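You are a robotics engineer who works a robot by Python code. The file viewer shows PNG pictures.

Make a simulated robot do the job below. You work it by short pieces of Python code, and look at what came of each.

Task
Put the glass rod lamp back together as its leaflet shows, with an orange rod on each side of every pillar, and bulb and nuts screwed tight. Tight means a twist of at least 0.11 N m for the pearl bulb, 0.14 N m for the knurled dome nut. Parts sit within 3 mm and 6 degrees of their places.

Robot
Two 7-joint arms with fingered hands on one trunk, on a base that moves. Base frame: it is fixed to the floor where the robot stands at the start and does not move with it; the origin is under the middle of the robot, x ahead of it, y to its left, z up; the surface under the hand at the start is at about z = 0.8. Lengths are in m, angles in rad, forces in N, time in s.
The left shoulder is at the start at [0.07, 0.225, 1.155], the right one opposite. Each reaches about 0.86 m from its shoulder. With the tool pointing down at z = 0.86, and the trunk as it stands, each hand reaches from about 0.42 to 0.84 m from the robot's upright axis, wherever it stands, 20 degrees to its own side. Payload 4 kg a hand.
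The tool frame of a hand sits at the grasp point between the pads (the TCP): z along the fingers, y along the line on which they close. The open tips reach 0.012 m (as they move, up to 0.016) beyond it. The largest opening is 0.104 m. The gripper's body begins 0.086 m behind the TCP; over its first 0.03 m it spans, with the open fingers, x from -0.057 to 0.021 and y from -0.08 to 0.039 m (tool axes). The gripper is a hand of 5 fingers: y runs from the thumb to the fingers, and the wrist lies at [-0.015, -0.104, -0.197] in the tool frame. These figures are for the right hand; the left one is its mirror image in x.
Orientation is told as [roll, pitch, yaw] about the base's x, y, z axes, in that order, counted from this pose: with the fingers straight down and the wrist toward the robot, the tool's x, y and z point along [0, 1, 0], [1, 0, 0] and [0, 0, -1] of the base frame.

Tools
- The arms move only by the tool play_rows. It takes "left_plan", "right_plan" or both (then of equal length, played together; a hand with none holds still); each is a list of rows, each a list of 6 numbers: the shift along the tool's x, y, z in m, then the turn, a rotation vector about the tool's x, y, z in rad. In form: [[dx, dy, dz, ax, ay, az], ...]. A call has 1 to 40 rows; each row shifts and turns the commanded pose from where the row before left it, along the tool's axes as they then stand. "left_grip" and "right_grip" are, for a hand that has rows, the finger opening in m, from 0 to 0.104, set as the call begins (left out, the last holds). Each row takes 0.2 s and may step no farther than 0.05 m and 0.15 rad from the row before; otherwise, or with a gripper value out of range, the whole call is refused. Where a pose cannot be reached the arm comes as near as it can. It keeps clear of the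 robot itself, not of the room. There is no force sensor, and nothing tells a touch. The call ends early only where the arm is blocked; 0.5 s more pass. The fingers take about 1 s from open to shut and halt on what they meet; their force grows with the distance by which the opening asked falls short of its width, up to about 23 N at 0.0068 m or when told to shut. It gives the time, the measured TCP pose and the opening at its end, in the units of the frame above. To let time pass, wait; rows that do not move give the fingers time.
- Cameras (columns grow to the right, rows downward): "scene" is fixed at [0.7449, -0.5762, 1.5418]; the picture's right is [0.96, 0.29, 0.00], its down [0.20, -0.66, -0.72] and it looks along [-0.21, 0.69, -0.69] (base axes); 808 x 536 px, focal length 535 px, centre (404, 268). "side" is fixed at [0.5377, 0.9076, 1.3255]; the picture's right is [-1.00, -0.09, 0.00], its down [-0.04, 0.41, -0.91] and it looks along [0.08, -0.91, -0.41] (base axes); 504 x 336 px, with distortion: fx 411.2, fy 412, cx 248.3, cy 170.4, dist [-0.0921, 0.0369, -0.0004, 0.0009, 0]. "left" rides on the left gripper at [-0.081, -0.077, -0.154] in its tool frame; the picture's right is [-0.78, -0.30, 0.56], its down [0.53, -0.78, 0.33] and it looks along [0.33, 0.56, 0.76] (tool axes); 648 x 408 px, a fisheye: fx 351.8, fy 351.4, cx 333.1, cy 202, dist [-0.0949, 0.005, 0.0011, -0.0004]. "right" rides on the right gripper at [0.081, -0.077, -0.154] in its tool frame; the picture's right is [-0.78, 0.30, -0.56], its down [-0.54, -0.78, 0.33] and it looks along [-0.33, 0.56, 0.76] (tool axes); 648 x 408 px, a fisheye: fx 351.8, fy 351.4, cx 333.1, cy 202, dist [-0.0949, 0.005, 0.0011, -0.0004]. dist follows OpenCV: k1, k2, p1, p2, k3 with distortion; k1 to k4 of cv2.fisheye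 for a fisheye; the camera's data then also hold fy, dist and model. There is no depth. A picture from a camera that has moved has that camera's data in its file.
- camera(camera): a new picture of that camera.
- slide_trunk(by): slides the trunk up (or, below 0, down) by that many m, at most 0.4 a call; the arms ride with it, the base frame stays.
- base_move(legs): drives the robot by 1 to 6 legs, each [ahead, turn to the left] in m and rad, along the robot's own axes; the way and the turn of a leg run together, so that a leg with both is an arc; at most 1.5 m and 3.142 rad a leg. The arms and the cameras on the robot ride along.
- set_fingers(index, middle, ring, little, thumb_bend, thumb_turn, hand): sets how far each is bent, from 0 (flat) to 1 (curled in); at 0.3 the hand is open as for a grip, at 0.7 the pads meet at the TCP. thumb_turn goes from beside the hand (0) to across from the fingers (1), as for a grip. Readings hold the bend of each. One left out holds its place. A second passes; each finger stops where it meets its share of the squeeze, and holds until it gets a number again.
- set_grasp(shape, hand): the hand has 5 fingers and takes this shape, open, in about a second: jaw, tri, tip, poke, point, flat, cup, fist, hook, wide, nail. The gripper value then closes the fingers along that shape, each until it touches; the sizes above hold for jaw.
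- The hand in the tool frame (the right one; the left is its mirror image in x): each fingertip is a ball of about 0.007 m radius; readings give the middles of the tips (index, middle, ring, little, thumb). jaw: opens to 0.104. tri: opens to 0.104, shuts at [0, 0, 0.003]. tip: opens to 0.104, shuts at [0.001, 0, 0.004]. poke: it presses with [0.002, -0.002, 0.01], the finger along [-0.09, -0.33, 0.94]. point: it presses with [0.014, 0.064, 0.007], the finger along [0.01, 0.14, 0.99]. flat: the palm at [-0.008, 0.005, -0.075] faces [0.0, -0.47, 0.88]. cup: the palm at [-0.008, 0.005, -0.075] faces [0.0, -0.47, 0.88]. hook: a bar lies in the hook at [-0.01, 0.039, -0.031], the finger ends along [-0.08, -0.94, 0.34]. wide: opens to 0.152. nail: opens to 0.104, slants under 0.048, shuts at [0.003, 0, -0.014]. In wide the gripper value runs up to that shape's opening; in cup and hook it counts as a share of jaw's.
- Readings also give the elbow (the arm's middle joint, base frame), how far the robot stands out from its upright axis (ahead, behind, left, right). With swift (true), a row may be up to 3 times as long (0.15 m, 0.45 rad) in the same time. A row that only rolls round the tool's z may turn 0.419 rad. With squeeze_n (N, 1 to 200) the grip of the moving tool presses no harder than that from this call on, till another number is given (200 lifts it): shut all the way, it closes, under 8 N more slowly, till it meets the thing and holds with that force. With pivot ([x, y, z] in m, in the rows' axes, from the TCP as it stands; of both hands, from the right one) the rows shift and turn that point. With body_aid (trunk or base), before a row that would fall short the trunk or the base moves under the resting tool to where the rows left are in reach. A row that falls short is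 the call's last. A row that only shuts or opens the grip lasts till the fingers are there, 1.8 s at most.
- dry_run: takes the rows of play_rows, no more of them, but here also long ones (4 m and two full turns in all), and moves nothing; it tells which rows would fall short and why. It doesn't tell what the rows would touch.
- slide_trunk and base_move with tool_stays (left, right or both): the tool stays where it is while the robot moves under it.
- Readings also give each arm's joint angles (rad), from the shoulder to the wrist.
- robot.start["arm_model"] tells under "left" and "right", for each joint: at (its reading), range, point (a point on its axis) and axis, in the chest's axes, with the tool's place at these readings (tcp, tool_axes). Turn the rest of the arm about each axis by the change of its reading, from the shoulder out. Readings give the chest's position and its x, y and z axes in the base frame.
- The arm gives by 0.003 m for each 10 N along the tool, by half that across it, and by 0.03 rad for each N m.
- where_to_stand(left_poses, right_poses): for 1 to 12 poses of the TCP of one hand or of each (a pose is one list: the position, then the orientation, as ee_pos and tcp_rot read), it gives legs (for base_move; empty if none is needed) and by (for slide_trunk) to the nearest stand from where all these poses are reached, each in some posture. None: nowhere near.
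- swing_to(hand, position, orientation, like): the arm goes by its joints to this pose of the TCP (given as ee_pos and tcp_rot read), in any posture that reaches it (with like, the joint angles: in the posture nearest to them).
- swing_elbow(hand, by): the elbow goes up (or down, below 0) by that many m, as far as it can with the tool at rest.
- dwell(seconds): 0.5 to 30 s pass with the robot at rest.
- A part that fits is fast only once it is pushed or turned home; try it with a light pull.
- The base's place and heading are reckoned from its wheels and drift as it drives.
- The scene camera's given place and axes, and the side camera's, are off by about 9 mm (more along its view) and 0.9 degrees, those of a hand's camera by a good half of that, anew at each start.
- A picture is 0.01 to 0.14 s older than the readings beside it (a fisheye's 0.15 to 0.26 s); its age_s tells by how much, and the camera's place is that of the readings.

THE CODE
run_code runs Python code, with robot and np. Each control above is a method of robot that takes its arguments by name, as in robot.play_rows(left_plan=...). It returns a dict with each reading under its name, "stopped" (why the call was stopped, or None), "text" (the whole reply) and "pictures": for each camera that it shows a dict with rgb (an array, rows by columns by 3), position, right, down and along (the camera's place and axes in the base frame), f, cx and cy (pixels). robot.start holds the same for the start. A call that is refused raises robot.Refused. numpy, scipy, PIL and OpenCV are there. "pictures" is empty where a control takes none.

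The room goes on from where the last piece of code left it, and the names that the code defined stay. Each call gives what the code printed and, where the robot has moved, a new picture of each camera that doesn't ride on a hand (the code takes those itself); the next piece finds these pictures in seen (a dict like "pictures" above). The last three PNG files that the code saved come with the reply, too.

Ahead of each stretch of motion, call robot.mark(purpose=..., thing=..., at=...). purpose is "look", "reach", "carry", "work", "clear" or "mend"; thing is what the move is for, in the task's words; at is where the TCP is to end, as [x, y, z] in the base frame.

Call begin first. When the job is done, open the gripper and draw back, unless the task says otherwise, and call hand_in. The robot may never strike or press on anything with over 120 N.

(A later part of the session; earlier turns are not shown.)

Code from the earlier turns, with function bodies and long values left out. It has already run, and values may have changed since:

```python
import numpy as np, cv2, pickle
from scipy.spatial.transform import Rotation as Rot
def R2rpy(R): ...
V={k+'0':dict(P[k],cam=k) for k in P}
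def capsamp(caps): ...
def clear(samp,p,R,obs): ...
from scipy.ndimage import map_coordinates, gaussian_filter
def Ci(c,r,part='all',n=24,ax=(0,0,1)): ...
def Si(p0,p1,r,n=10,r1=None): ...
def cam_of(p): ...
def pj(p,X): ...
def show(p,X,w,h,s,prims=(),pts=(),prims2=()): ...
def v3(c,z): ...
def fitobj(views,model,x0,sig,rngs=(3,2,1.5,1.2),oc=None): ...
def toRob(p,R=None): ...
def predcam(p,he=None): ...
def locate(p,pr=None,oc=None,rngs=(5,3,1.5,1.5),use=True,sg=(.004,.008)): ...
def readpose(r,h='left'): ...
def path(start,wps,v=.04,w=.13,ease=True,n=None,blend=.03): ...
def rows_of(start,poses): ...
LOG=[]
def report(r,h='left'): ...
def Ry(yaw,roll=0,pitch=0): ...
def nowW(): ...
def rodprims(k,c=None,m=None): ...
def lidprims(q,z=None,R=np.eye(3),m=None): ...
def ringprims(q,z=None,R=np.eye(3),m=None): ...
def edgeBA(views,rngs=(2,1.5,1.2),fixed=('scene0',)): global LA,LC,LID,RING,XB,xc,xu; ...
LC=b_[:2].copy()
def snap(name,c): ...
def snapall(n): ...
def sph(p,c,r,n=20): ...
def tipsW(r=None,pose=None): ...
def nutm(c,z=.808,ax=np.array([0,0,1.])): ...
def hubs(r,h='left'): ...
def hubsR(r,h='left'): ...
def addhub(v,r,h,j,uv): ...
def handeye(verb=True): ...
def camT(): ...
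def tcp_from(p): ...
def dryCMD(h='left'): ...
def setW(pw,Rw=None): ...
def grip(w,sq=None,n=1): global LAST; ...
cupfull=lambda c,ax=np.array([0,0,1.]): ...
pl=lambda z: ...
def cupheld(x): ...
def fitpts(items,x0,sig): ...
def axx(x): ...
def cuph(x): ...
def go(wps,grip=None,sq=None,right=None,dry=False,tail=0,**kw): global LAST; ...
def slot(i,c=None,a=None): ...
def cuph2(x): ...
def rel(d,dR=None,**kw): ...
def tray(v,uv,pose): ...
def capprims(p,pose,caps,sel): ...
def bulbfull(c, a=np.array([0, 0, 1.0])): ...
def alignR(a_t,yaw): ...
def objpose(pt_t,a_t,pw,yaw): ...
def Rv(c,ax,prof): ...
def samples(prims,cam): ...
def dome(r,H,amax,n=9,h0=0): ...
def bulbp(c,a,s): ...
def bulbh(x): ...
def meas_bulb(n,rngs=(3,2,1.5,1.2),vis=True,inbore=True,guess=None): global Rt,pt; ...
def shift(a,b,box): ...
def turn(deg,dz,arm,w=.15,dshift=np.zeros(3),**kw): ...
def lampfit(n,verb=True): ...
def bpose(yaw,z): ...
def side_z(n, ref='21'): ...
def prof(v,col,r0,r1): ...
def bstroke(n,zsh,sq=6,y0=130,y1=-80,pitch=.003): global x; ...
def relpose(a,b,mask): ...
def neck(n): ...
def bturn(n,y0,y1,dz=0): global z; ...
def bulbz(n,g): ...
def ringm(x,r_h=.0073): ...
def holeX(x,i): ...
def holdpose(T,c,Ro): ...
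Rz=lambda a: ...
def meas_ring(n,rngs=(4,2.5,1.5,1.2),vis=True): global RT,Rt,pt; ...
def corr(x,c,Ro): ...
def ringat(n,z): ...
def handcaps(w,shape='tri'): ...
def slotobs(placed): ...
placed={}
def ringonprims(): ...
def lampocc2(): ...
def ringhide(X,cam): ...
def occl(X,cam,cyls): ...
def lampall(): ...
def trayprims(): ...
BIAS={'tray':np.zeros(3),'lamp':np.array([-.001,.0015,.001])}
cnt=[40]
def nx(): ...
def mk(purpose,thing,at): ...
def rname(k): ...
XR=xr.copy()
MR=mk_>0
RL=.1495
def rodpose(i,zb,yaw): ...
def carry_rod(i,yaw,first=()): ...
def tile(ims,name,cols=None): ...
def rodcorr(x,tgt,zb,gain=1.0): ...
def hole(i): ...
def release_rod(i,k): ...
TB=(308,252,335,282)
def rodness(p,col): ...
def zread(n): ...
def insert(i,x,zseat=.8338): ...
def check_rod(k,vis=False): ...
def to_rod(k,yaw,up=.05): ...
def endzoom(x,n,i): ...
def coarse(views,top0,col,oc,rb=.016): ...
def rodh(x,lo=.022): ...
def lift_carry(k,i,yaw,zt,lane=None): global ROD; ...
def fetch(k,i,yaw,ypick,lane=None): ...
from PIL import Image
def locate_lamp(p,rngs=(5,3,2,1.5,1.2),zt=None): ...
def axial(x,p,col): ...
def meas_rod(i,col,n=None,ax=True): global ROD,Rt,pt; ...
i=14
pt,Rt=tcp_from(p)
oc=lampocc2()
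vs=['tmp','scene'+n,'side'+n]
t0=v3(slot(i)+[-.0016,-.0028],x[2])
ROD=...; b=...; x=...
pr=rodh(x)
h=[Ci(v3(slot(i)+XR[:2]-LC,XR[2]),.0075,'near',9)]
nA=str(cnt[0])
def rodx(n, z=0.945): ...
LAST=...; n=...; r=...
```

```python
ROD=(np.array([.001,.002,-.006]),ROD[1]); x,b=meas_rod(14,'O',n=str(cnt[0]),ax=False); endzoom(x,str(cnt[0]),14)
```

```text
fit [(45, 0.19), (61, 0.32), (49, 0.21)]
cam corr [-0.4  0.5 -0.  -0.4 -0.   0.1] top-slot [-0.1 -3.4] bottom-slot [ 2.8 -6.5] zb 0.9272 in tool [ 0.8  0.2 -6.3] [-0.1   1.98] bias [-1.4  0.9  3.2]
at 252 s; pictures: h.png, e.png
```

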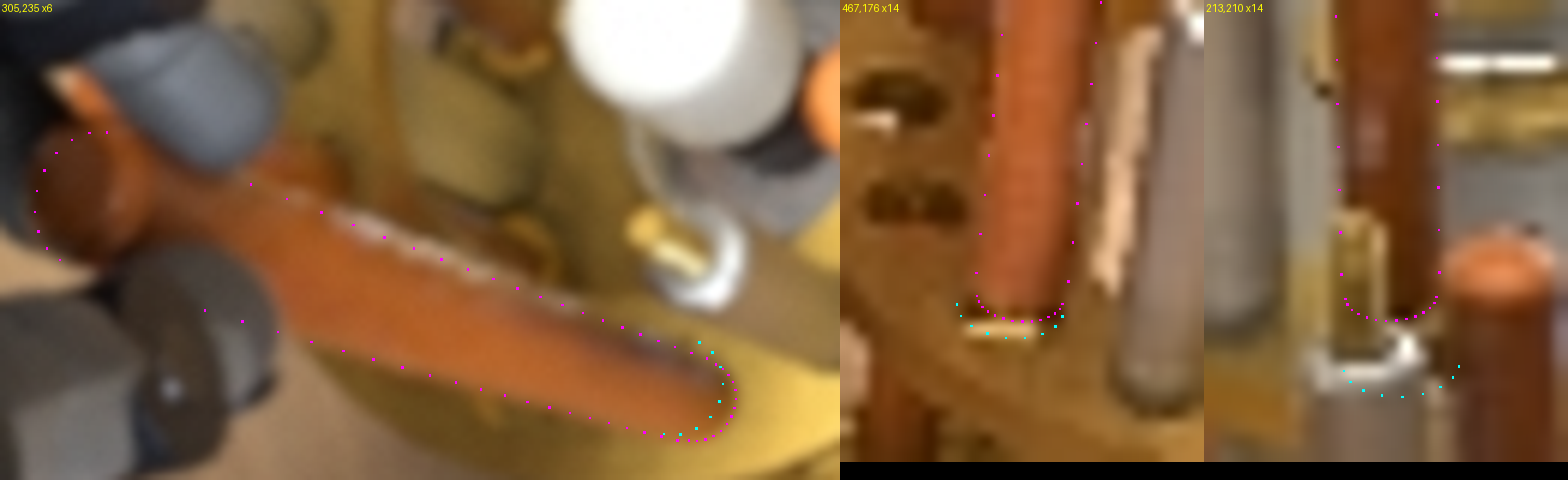

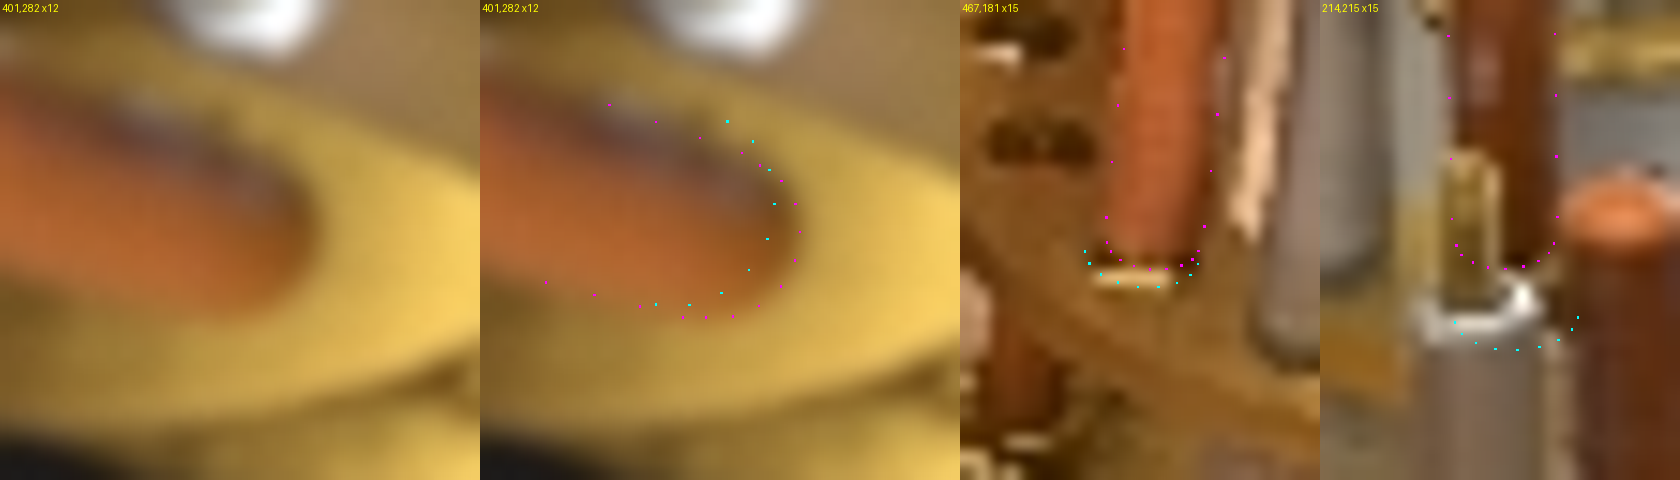

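```python
x=x.copy(); b=x[:3]-RL*axx(x); top=x[:3]+[.0003,.001,0]; a=top-b; x=np.r_[top,a[0]/a[2],a[1]/a[2]]
ROD=((x[:3]-pt)@Rt,axx(x)@Rt)
go([(*rodcorr(x,hole(14),.9262),)],n=7,tail=3)
x,b=meas_rod(14,'O',ax=False); endzoom(x,str(cnt[0]),14)
```

```text
t=254.4 stop=None left W=[0.633  0.2907 1.0673] rpy=[-0.3 -2.5 72. ] w=0.0048 err=[-1.1  1.4  1.1 -3.6 -7.1 -0.6] q=[2.206, 1.321, -2.231, 1.817, 1.115, -1.866, 2.087]
  fit [(38, 0.19), (59, 0.38), (47, 0.21)]
cam corr [-0.1  0.7  0.   0.2  0.1 -0. ] top-slot [ 1.  -2.3] bottom-slot [0.9 0.2] zb 0.9256 in tool [-0.4 -0.9 -7. ] [-0.63  1.63] bias [-1.4  1.1  2. ]
at 254 s; pictures: scene, side, h.png, e.png
```

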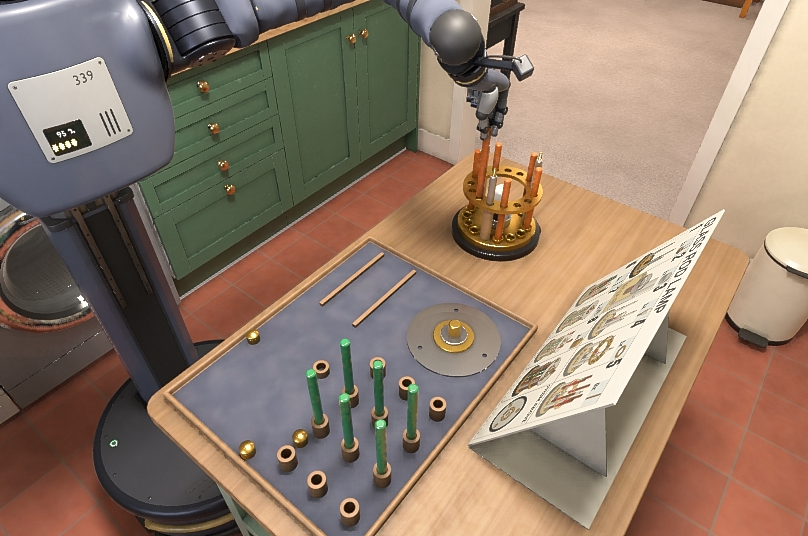

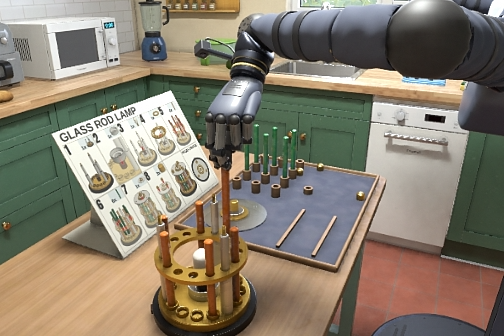

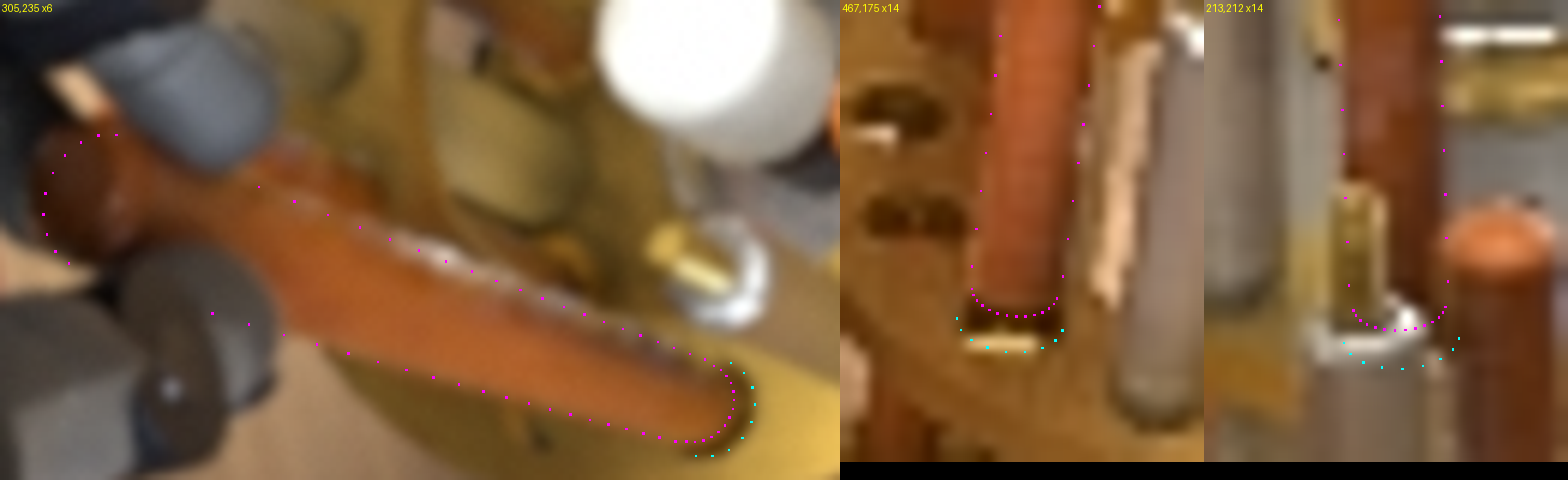

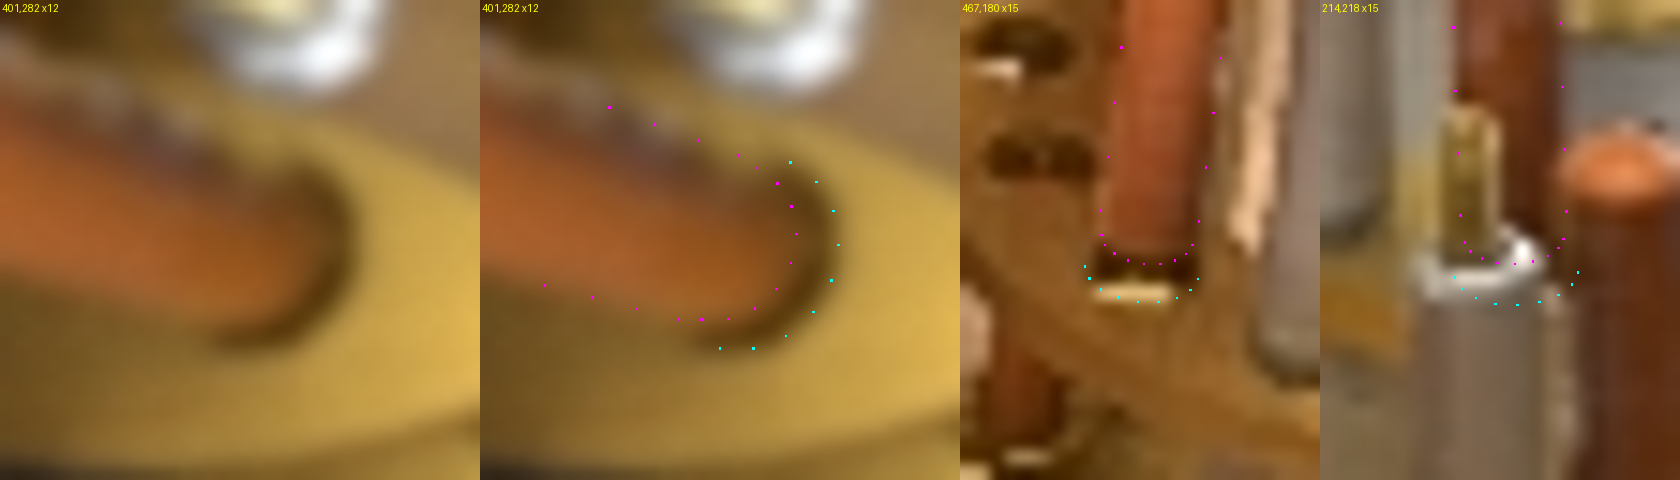

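```python
x=np.r_[b[:2]+[-.0002,-.0002],b[2]+RL,0,0]; ROD=((x[:3]-pt)@Rt,axx(x)@Rt); print(ROD)
s=insert(14,x)
```

```text
(array([ 0.0006,  0.0012, -0.0069]), array([-0.0048,  0.0439, -0.999 ]))
dz 0.0007
t=255.5 stop=None left W=[0.6326 0.2898 1.0599] rpy=[-0.7 -2.7 71.9] w=0.0071 err=[ -1.3   0.7   9.5  -2.  -15.   -2. ] q=[2.176, 1.321, -2.231, 1.82, 1.103, -1.843, 2.112]
slip at ring (array([-1.26, -0.75]), 0.973)
top-slot [-0.4 -3.3] zb 0.9128
t=257.8 stop=None left W=[0.6333 0.2921 0.9723] rpy=[-0.2 -2.4 71.9] w=0.0049 err=[-0.9  2.   0.9 -3.9 -4.9 -1.5] q=[1.895, 1.316, -2.166, 1.798, 1.03, -1.691, 2.22]
slip at cup (array([-1.95, -4.3 ]), 0.27)
at 258 s; pictures: scene, side, i.png
```

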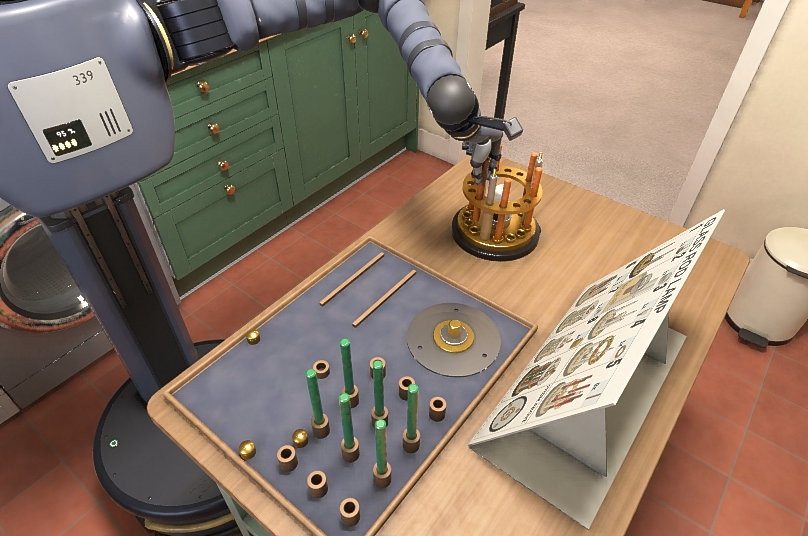

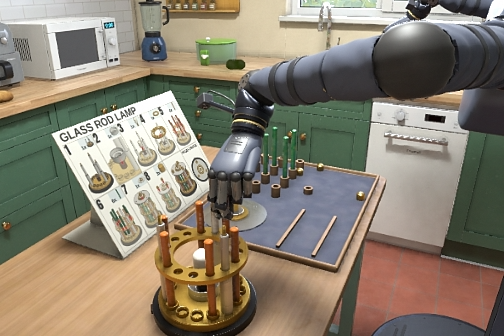

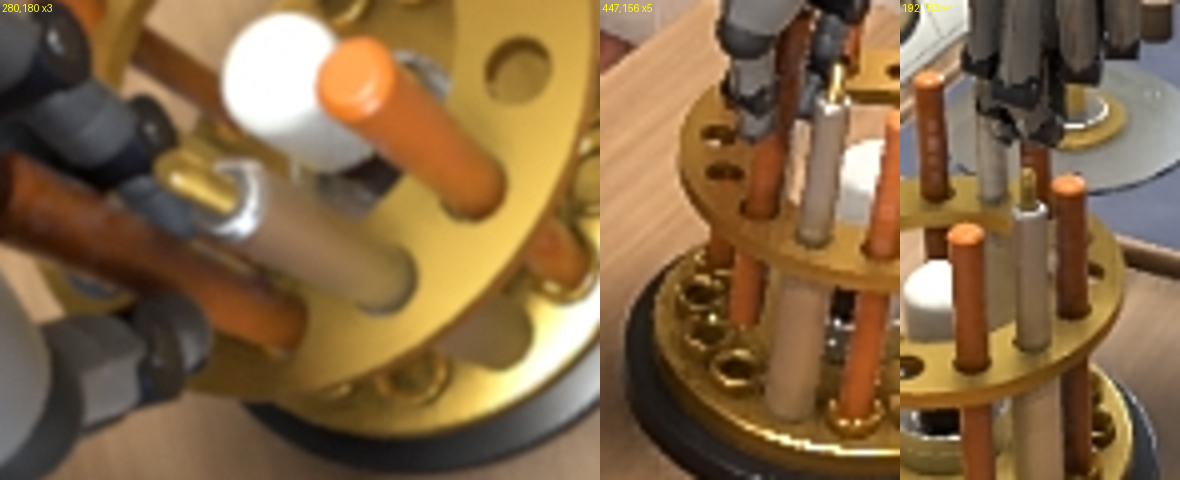

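```python
n=str(cnt[0]); i=14
print(shift(V['scene70'],V['scene'+n],(455,225,540,262)),shift(V['side70'],V['side'+n],(150,295,260,335)),shift(V['scene70'],V['scene'+n],(505,195,545,215)))
tile([show(V['scene'+n],v3(slot(i),.92),70,110,8),show(V['side'+n],v3(slot(i),.92),70,130,7)],'s.png')
Image.fromarray(V['left'+n]['rgb']).resize((1296,816),Image.LANCZOS).save('l.png')
print(LAST['left_fingertips'])
```

```text
(array([0.  , 0.01]), 0.993) (array([-0.04, -0.09]), 0.992) (array([-0.27,  0.11]), 0.99)
[[-0.0094, 0.01, 0.0054], [0.0091, 0.0076, 0.0027], [0.0253, -0.0057, -0.0635], [0.0371, -0.0063, -0.0696], [0.002, -0.0122, 0.0024]]
at 258 s; pictures: s.png, l.png
```

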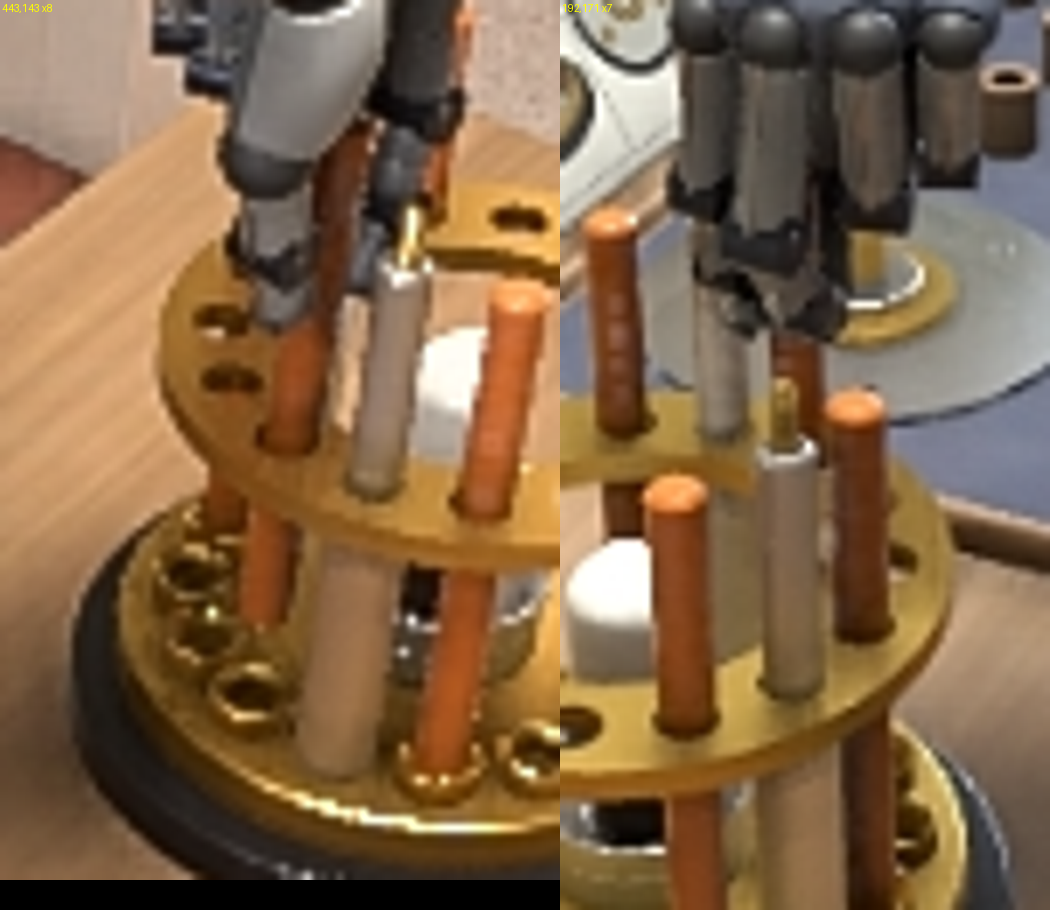

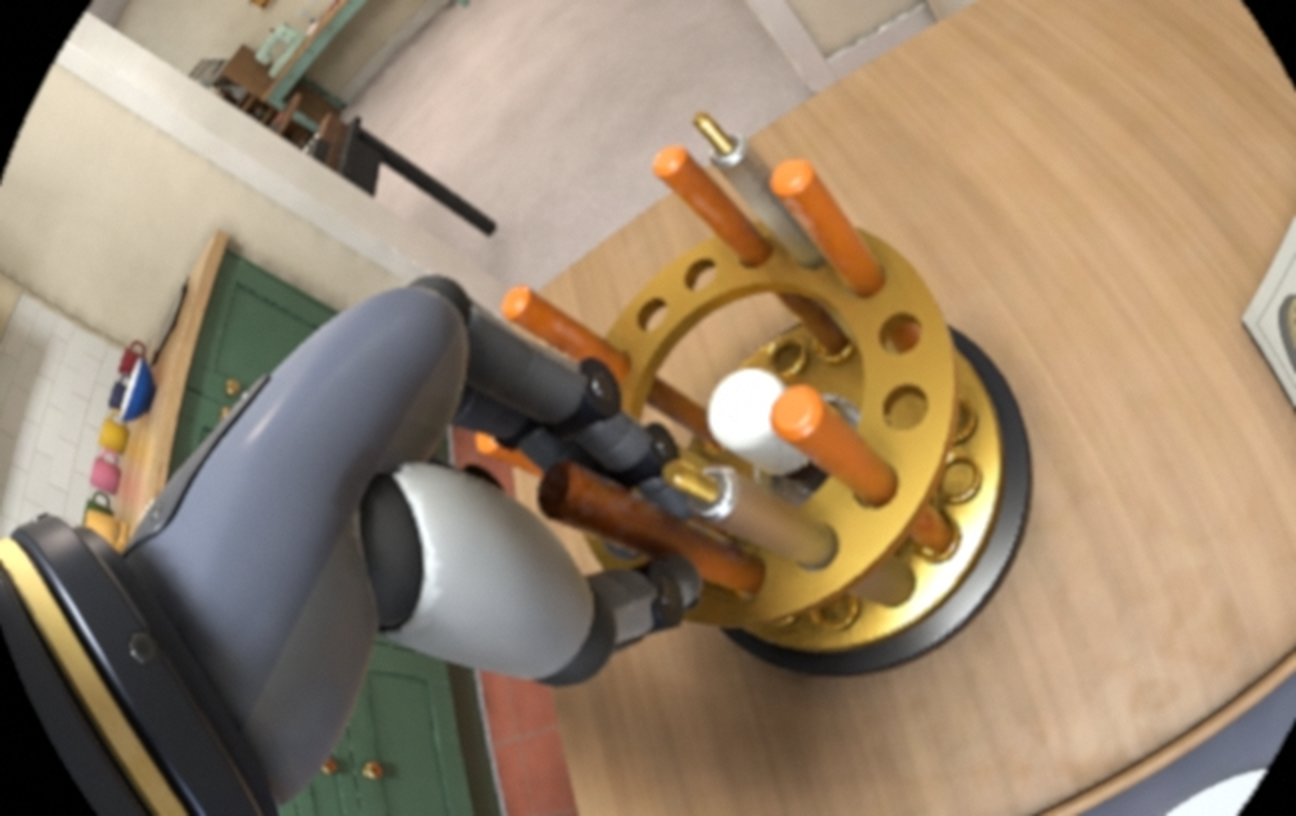

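```python
p=V['left'+n]; p['mask']=MR
dx=locate_lamp(p,zt=zread(n)+.001); pt,Rt=tcp_from(p); V['tmp']=dict(p,mask=None); oc=lampocc2(); vs=['tmp','scene'+n,'side'+n]
def rodm2(x):
    a=axx(x); c=x[:3]; f=lambda z:c-a*(c[2]-z)/a[2]
    return [Si(c-.002*a,f(.985),.0064,6),Si(f(.955),f(.926),.0064,8),Si(f(.895),c-(RL-.003)*a,.0064,8),Ci(c-(RL-.0006)*a,.006,'near',10,a),Ci(c-.0006*a,.006,'far',10,a)]
for z0 in (1.007,1.010,1.013):
    x,sd=fitobj(vs,rodm2,np.r_[slot(i)+[.0005,0],z0,0,0],[.001,.001,.002,.015,.015],rngs=(3,2,1.5,1.2),oc=oc); b=x[:3]-RL*axx(x)
    print('top-slot',np.round(1000*(x[:2]-slot(i)),1),'bottom-slot',np.round(1000*(b[:2]-slot(i)),1),'zb',round(b[2],4),'in tool',np.round(1000*(x[:3]-pt)@Rt,1),'tcp-slot',np.round(1000*(pt[:2]-slot(i)),1),pt[2])
pr=rodm2(x)
tile([show(V['tmp'],(330,265),140,90,6,pr),show(V['scene'+n],v3(slot(i),.92),40,90,8,pr),show(V['side'+n],v3(slot(i),.92),40,110,6,pr)],'h.png')
S_=capsamp(handcaps(.008)); S2=capsamp(handcaps(.03))
for d in (0,.015,.03): print(d,clear(S_,pt-[0,0,d],Rt,slotobs(placed)),clear(S2,pt-[0,0,d],Rt,slotobs(placed)))
```

```text
fit [(15, 0.1), (50, 0.35), (18, 0.47)]
top-slot [ 2.9 -0.2] bottom-slot [-0.2  1.4] zb 0.8628 in tool [ -1.5   2.  -38.7] tcp-slot [ 1.6 -0. ] 0.9734524199592081
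  fit [(15, 0.19), (49, 0.29), (17, 0.59)]
top-slot [ 1.9 -0.6] bottom-slot [0.1 2.9] zb 0.8636 in tool [ -0.6   1.3 -39.6] tcp-slot [ 1.6 -0. ] 0.9734524199592081
  fit [(16, 0.1), (50, 0.3), (17, 0.65)]
top-slot [ 2.1 -0.1] bottom-slot [0.2 2. ] zb 0.8646 in tool [ -0.7   1.9 -40.6] tcp-slot [ 1.6 -0. ] 0.9734524199592081
0 (0.0082, 'i3', 'A') (0.0167, 'i3', 'A')
0.015 (0.0082, 'i3', 'A') (0.0167, 'i3', 'A')
0.03 (0.0082, 'i3', 'A') (0.0167, 'i3', 'A')
at 258 s; pictures: h.png
```

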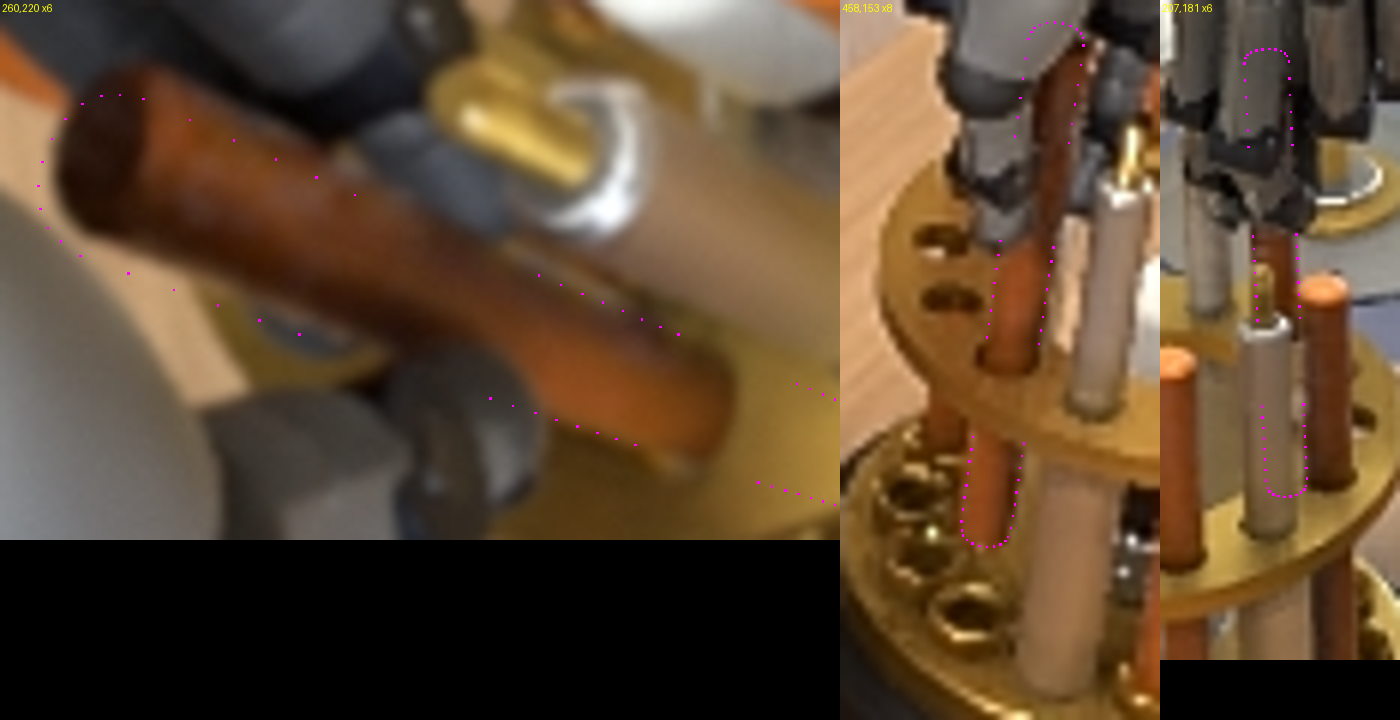

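```python
from scipy.optimize import least_squares
for z0 in (1.008,1.011,1.014):
    xy=least_squares(lambda q:pj(V['tmp'],np.array([[q[0],q[1],z0]]))[0]-[280,245],slot(i)).x
    a=v3(xy,z0)-v3(hole(i),.919); x0=np.r_[xy,z0,a[0]/a[2],a[1]/a[2]]; print('start',np.round(1000*(xy-slot(i)),1))
    x,sd=fitobj(vs,rodm2,x0,[.001,.001,.002,.015,.015],rngs=(2,1.5,1.2),oc=oc); b=x[:3]-RL*axx(x)
    print('top-slot',np.round(1000*(x[:2]-slot(i)),1),'bottom-slot',np.round(1000*(b[:2]-slot(i)),1),'zb',round(b[2],4),'in tool',np.round(1000*(x[:3]-pt)@Rt,1))
    if z0==1.011: xk=x.copy()
pr=rodm2(xk)
tile([show(V['tmp'],(330,265),140,90,6,pr),show(V['scene'+n],v3(slot(i),.92),40,90,8,pr,prims2=[Ci(v3(slot(i),.84),.0075,'all',12)]),show(V['side'+n],v3(slot(i),.92),40,110,6,pr)],'h.png')
show(V['tmp'],v3(LC,.9),240,220,4,V['tmp']['lpr']).save('l.png')
```

```text
start [2.1 4.8]
  fit [(20, 0.28), (50, 0.3), (16, 0.36)]
top-slot [1.8 4. ] bottom-slot [ 0.7 -3.5] zb 0.8561 in tool [  0.9   5.4 -31.8]
start [3.5 1.9]
  fit [(16, 0.31), (48, 0.33), (22, 0.34)]
top-slot [4. 1.] bottom-slot [ 0.  -2.4] zb 0.8611 in tool [ -2.1   3.3 -36.9]
start [ 4.9 -1. ]
  fit [(27, 0.14), (59, 0.29), (25, 0.4)]
top-slot [ 5.4 -1.4] bottom-slot [-0.6 -0.4] zb 0.8665 in tool [ -4.3   1.8 -42.4]
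at 258 s; pictures: h.png, l.png
```

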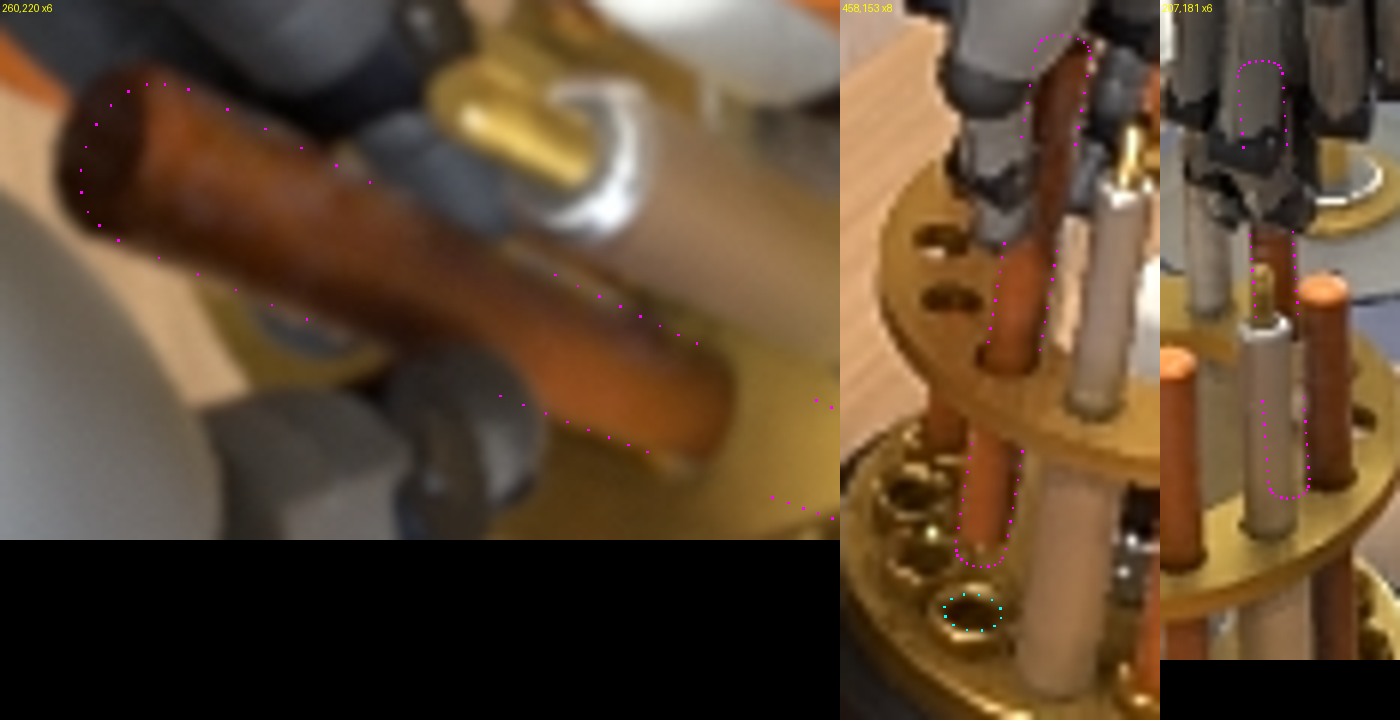

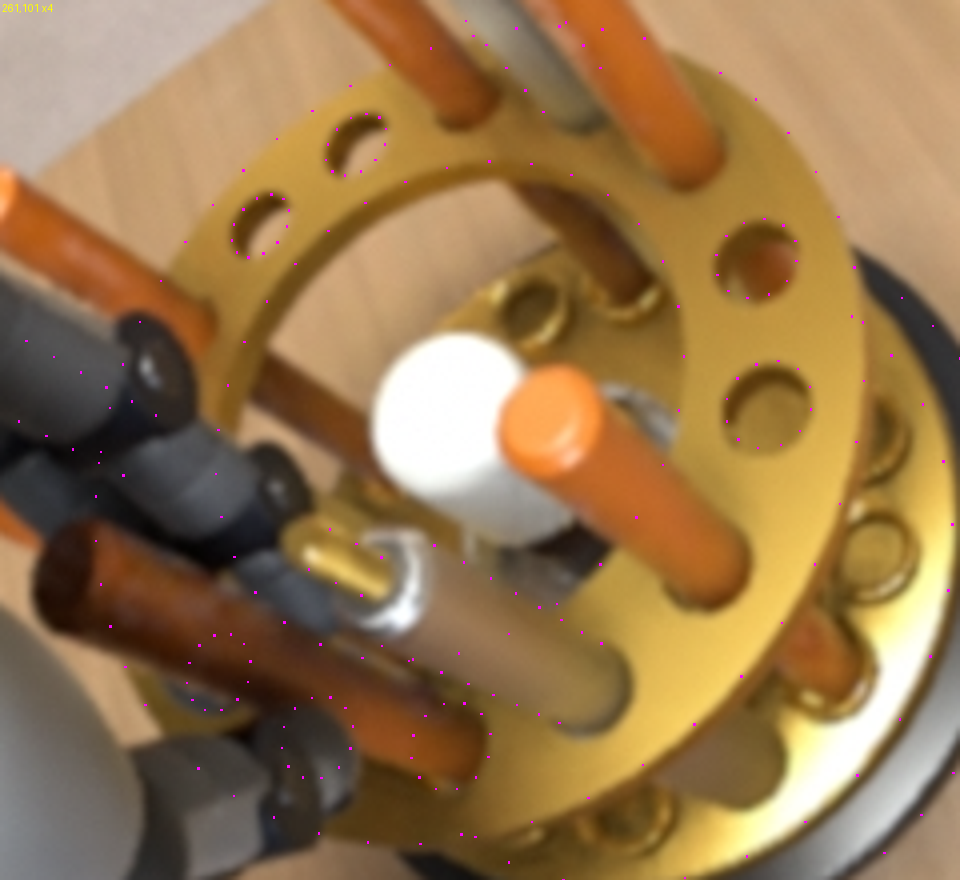

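```python
mk('mend',rname('O32'),v3(slot(14),.942))
p0,R=nowW(); nprev=n
go([(p0+[-.0022,.0005,-.022],R,.006)],tail=2); n=nx(); snapall(n)
print('slip',shift(V['left'+nprev],V['left'+n],(262,225,310,270)))
cupc=[Ci(v3(slot(i),.84),.0075,'all',12)]
vert=[Si(v3(slot(i),.846),v3(slot(i),.99),.0064,20),Ci(v3(slot(i),.8445),.006,'near',8)]
tile([show(V['left'+n],(380,270),240,160,3),show(V['scene'+n],v3(slot(i),.87),36,48,14,vert,prims2=cupc),show(V['side'+n],v3(slot(i),.9),60,90,6,vert)],'i.png')
```

```text
t=259.3 stop=None left W=[0.631 0.292 0.952] rpy=[-0.2 -2.4 71.9] w=0.0049 err=[-1.1  1.3  2.6 -3.9 -4.9 -1.5] q=[1.843, 1.307, -2.176, 1.787, 1.012, -1.644, 2.255]
slip (array([-0.3 ,  1.65]), 0.917)
at 259 s; pictures: scene, side, i.png
```

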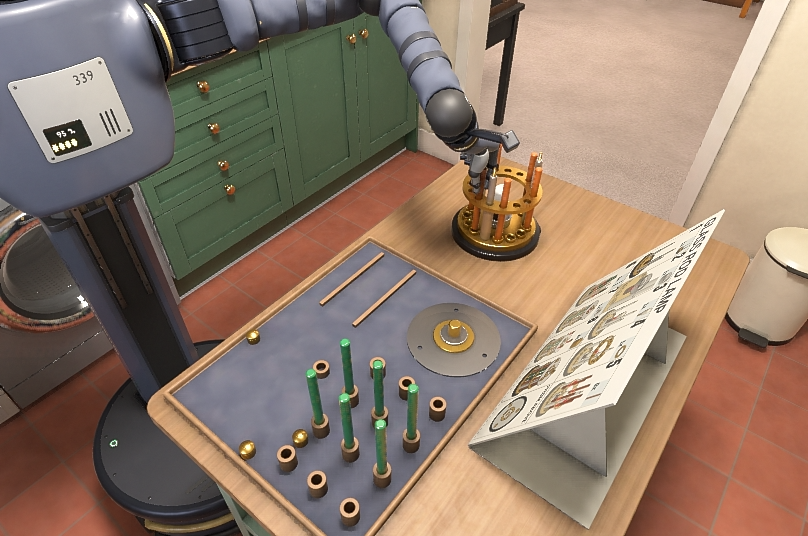

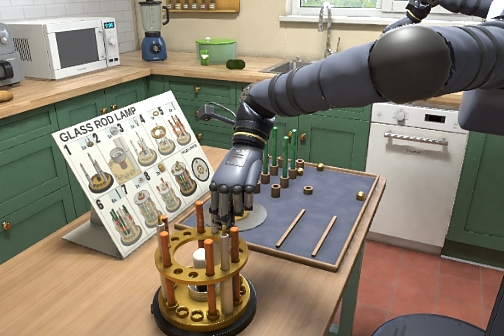

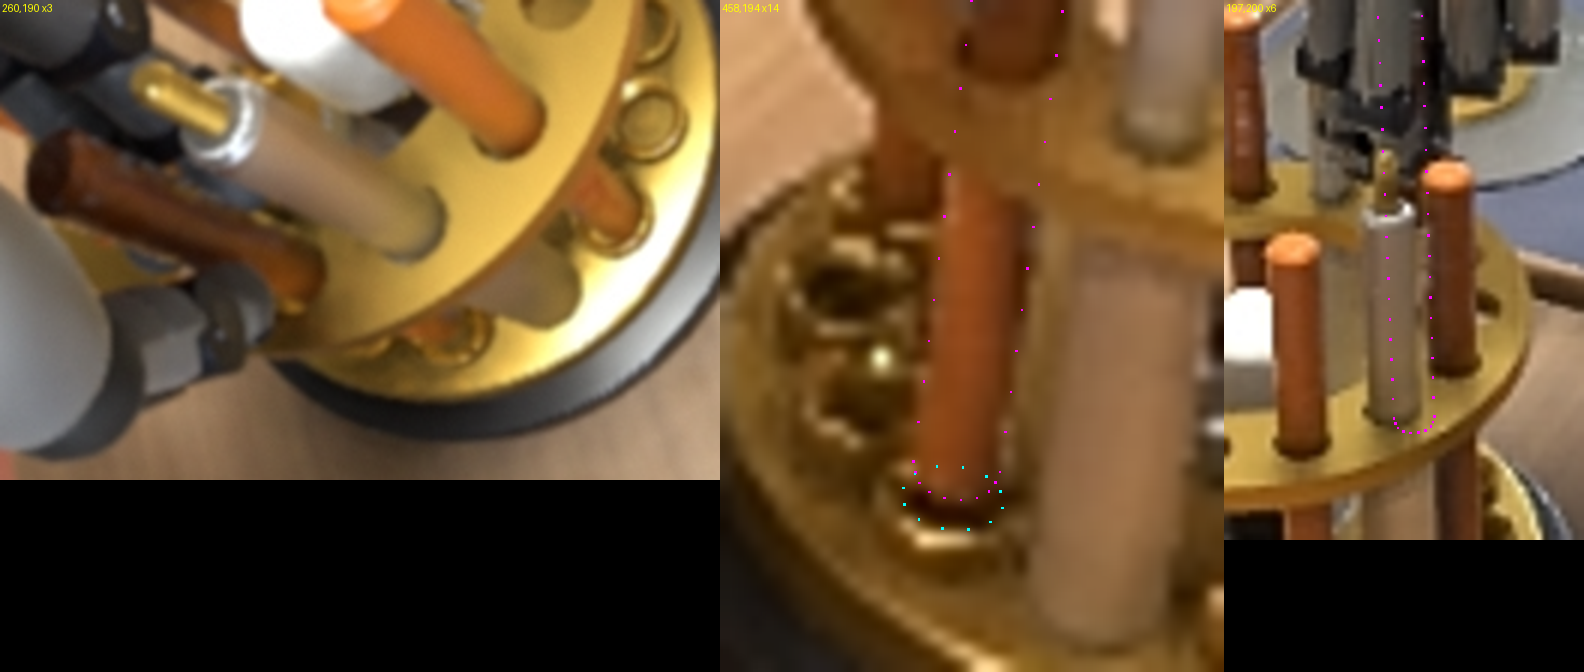

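```python
p=V['left'+n]; p['mask']=MR
dx=locate_lamp(p,zt=zread(n)+.001); pt,Rt=tcp_from(p)
tile([show(p,v3(slot(i),.842),44,36,16),show(p,v3(slot(i),.842),44,36,16,[Ci(v3(slot(i),.8455),.006,'near',9),Si(v3(slot(i),.847),v3(slot(i),.86),.0064,4)],prims2=cupc)],'i.png'); print(1000*(pt[:2]-slot(i)),pt[2])
```

```text
[-0.7266  0.518 ] 0.9519997147219931
at 259 s; pictures: i.png
```

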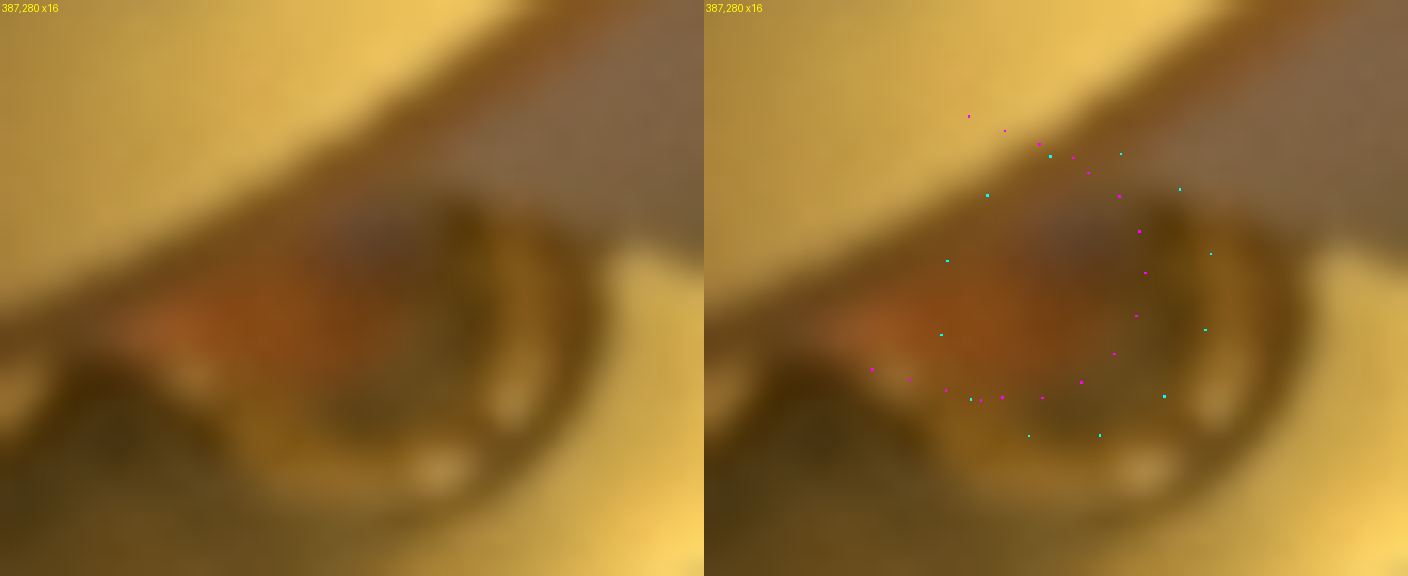

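```python
p0,R=nowW(); nprev=n
go([(p0+[0,.0002,-.0105],R,.003)],tail=1); n=nx(); snapall(n)
print('slip',shift(V['left'+nprev],V['left'+n],(262,225,310,270)))
vert=[Si(v3(slot(i),.842),v3(slot(i),.99),.0064,20),Ci(v3(slot(i),.9825),.006,'all',10)]
p=V['left'+n]; p['mask']=MR; dx=locate_lamp(p,zt=zread(n)+.001)
tile([show(V['left'+n],(350,270),200,120,5,vert),show(V['scene'+n],v3(slot(i),.87),36,48,14,vert,prims2=cupc)],'i.png')
```

```text
t=260.9 stop=None left W=[0.631  0.2927 0.9413] rpy=[-0.2 -2.4 72. ] w=0.0049 err=[-1.1  1.8  2.4 -3.9 -4.9 -0.5] q=[1.815, 1.302, -2.164, 1.782, 1.007, -1.635, 2.264]
slip (array([-1.24, -0.83]), 0.951)
at 261 s; pictures: scene, side, i.png
```

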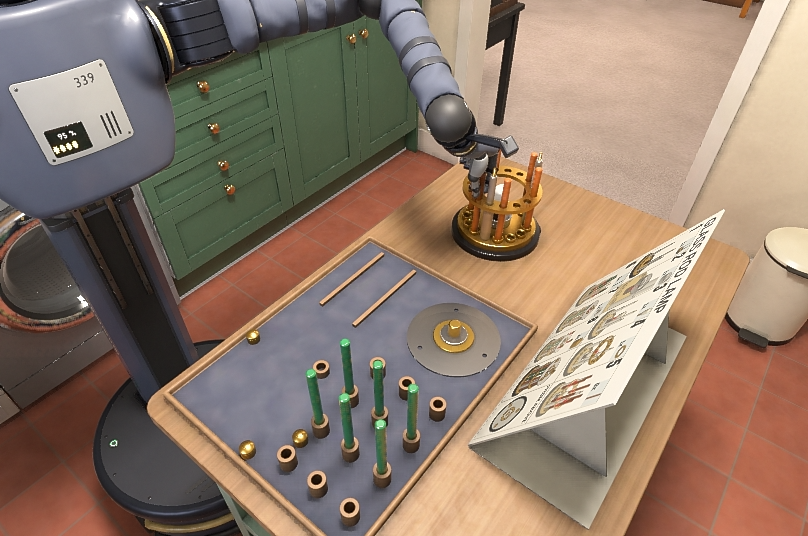

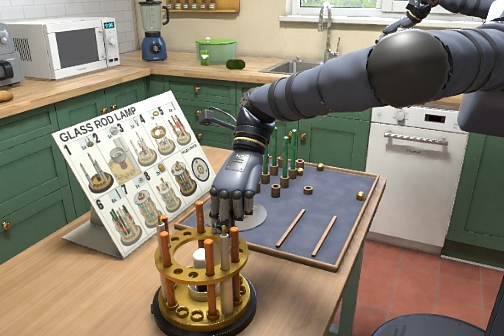

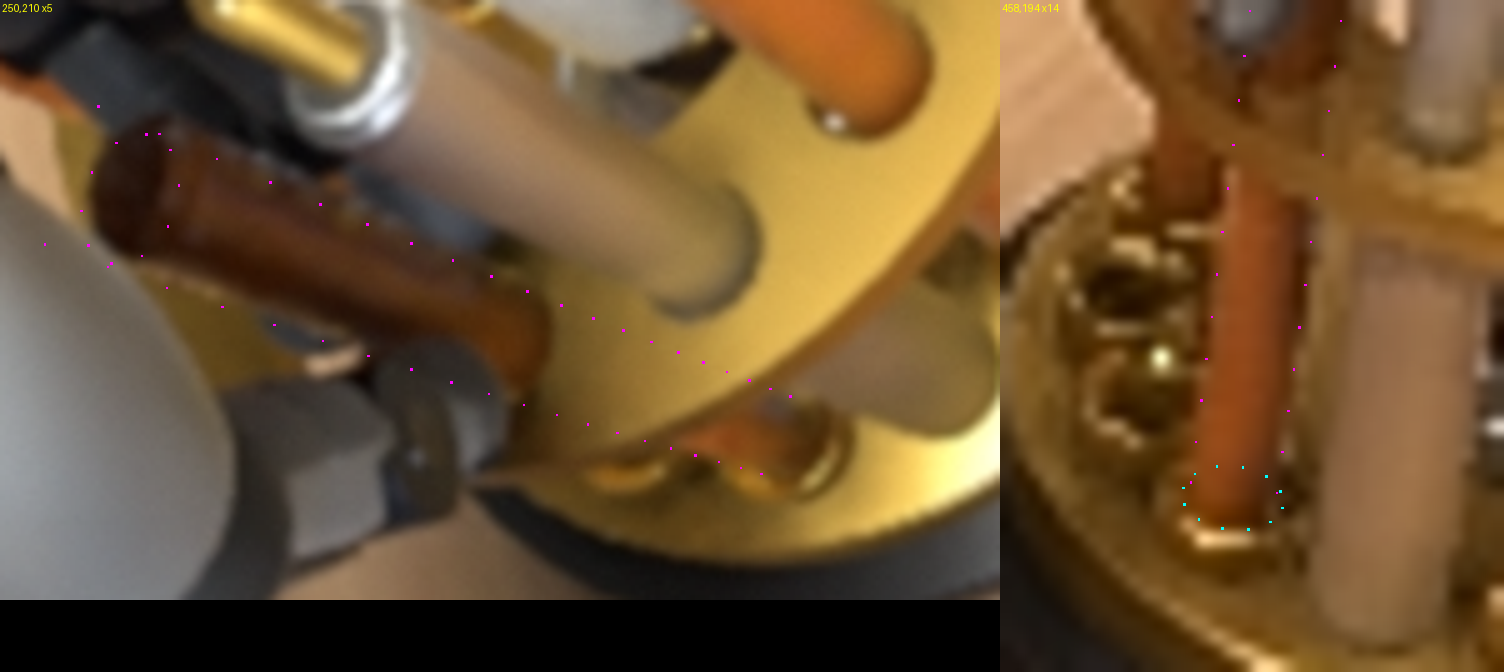

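```python
_path=path
def path(start,wps,smooth=0,**kw):
    P=_path(start,wps,**kw)
    if not smooth: return P
    Q=[start]*(smooth-1)+P+[P[-1]]*(smooth-1); out=[]
    for k in range(len(P)+smooth-1):
        W_=Q[k:k+smooth]; out.append((np.mean([q[0] for q in W_],0),Rot.from_matrix([q[1] for q in W_]).mean().as_matrix()))
    return out
def carry_rod(i,yaw,first=()):
    p,R=nowW(); y0=np.degrees(R2rpy(R)[2]); top=rodpose(i,1.022,yaw); u=LC-p[:2]; u/=np.linalg.norm(u)
    e=v3(LC-.125*u,top[0][2]); fr=1-.125/np.linalg.norm(LC-p[:2]); lo=rodpose(i,.930,yaw); b_=BIAS.get('hov',0)
    go(list(first)+[(e,Ry(y0+(yaw-y0)*fr*.9)),(*top,.035),(*rodpose(i,.96,yaw),.03),(*lo,.016)],v=.045,w=.14,tail=2,smooth=3)
def align(i,col,x):
    n0=str(cnt[0]); dz=(pt[2]-zread(n0))*.5
    go([(*rodcorr(x,hole(i),.9258+dz),)],n=5,tail=2)
    x,b=meas_rod(i,col,ax=False); endzoom(x,str(cnt[0]),i); return x,b
def insert(i,x,zseat=.8338,gain=.5):
    n0=str(cnt[0]); dz=(pt[2]-zread(n0))*.5; ez0=LOG[-1][1][2]; b=x[:3]-RL*axx(x); wps=[]
    if np.linalg.norm(b[:2]-hole(i))>.0004: wps=[(*rodcorr(x,hole(i),.9238+dz,gain),.0012)]
    go(wps+[(*rodcorr(x,hole(i),.914+dz,gain),.004)],tail=1); n1=nx(); snapall(n1)
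    s=shift(V['left'+n0],V['left'+n1],TB); ez=LOG[-1][1][2]; print('slip at ring',s,'z err',round(1000*ez0,1),round(1000*ez,1))
    tile([show(V['left'+n1],(400,260),220,160,3),show(V['scene'+n1],v3(slot(i),.93),36,48,10),show(V['side'+n1],v3(slot(i),.93),36,48,10)],'i.png')
    assert s is not None and np.abs(s[0]).max()<1.0 and ez<.0042,'blocked?'
    return insert2(i,n0,n1,zseat)
def insert2(i,n0,n1,zseat=.8338):
    p=V['left'+n1]; p['mask']=MR; locate_lamp(p,zt=zread(n1)+.001); p1,R1=tcp_from(p); top=p1+R1@ROD[0]; e=hole(i)*.5+slot(i)*.5-top[:2]
    zb=(top[2]-p1[2]+zread(n1)-RL+.914)/2; print('top-slot',np.round(-1000*e,1),'zb',round(zb,4))
    p0,R=nowW(); e=np.clip(e,-.002,.002)*.7
    go([(p0+np.r_[e,.848-zb],R,.016),(p0+np.r_[e,zseat-zb],R,.005)],tail=1); n2=nx(); snapall(n2)
    s=shift(V['left'+n0],V['left'+n2],TB); print('slip at cup',s)
    tile([show(V['left'+n2],(380,260),200,160,3),show(V['scene'+n2],v3(slot(i),.905),60,96,5),show(V['side'+n2],v3(slot(i),.905),70,120,4)],'i.png')
    return s
release_rod(14,'O32')
d=to_rod('G10',-35); print(d)
```

```text
t=262.5 stop=None left W=[0.631  0.2925 0.9414] rpy=[-0.2 -2.4 72. ] w=0.0301 err=[-1.1  1.6  2.5 -3.9 -4.9 -0.5] q=[1.815, 1.302, -2.164, 1.782, 1.007, -1.634, 2.264]
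  tips [[-0.0089, 0.022, 0.0034], [0.0099, 0.022, 0.0041], [0.025, -0.007, -0.0557], [0.0364, -0.0074, -0.0628], [-0.0003, -0.0232, 0.0031]] [0.58, 0.58, 0.95, 0.97, 0.58, 1.0]
t=266.9 stop=None left W=[ 0.529  -0.1519  0.9559] rpy=[  0.1  -0.1 -35.1] w=0.0302 err=[-0.2  1.4  1.9  0.3 -2.8 -1.2] q=[1.691, 0.635, -1.969, 1.944, 0.855, -1.047, 1.44]
  fit [(152, 0.21)]
G10 rod in tool [-0.8  0.6] TCP z 0.9582 0.9558 bias [-1.1  1.3  1.8]
[-0.0008  0.0006  0.    ]
at 267 s; pictures: scene, side
```

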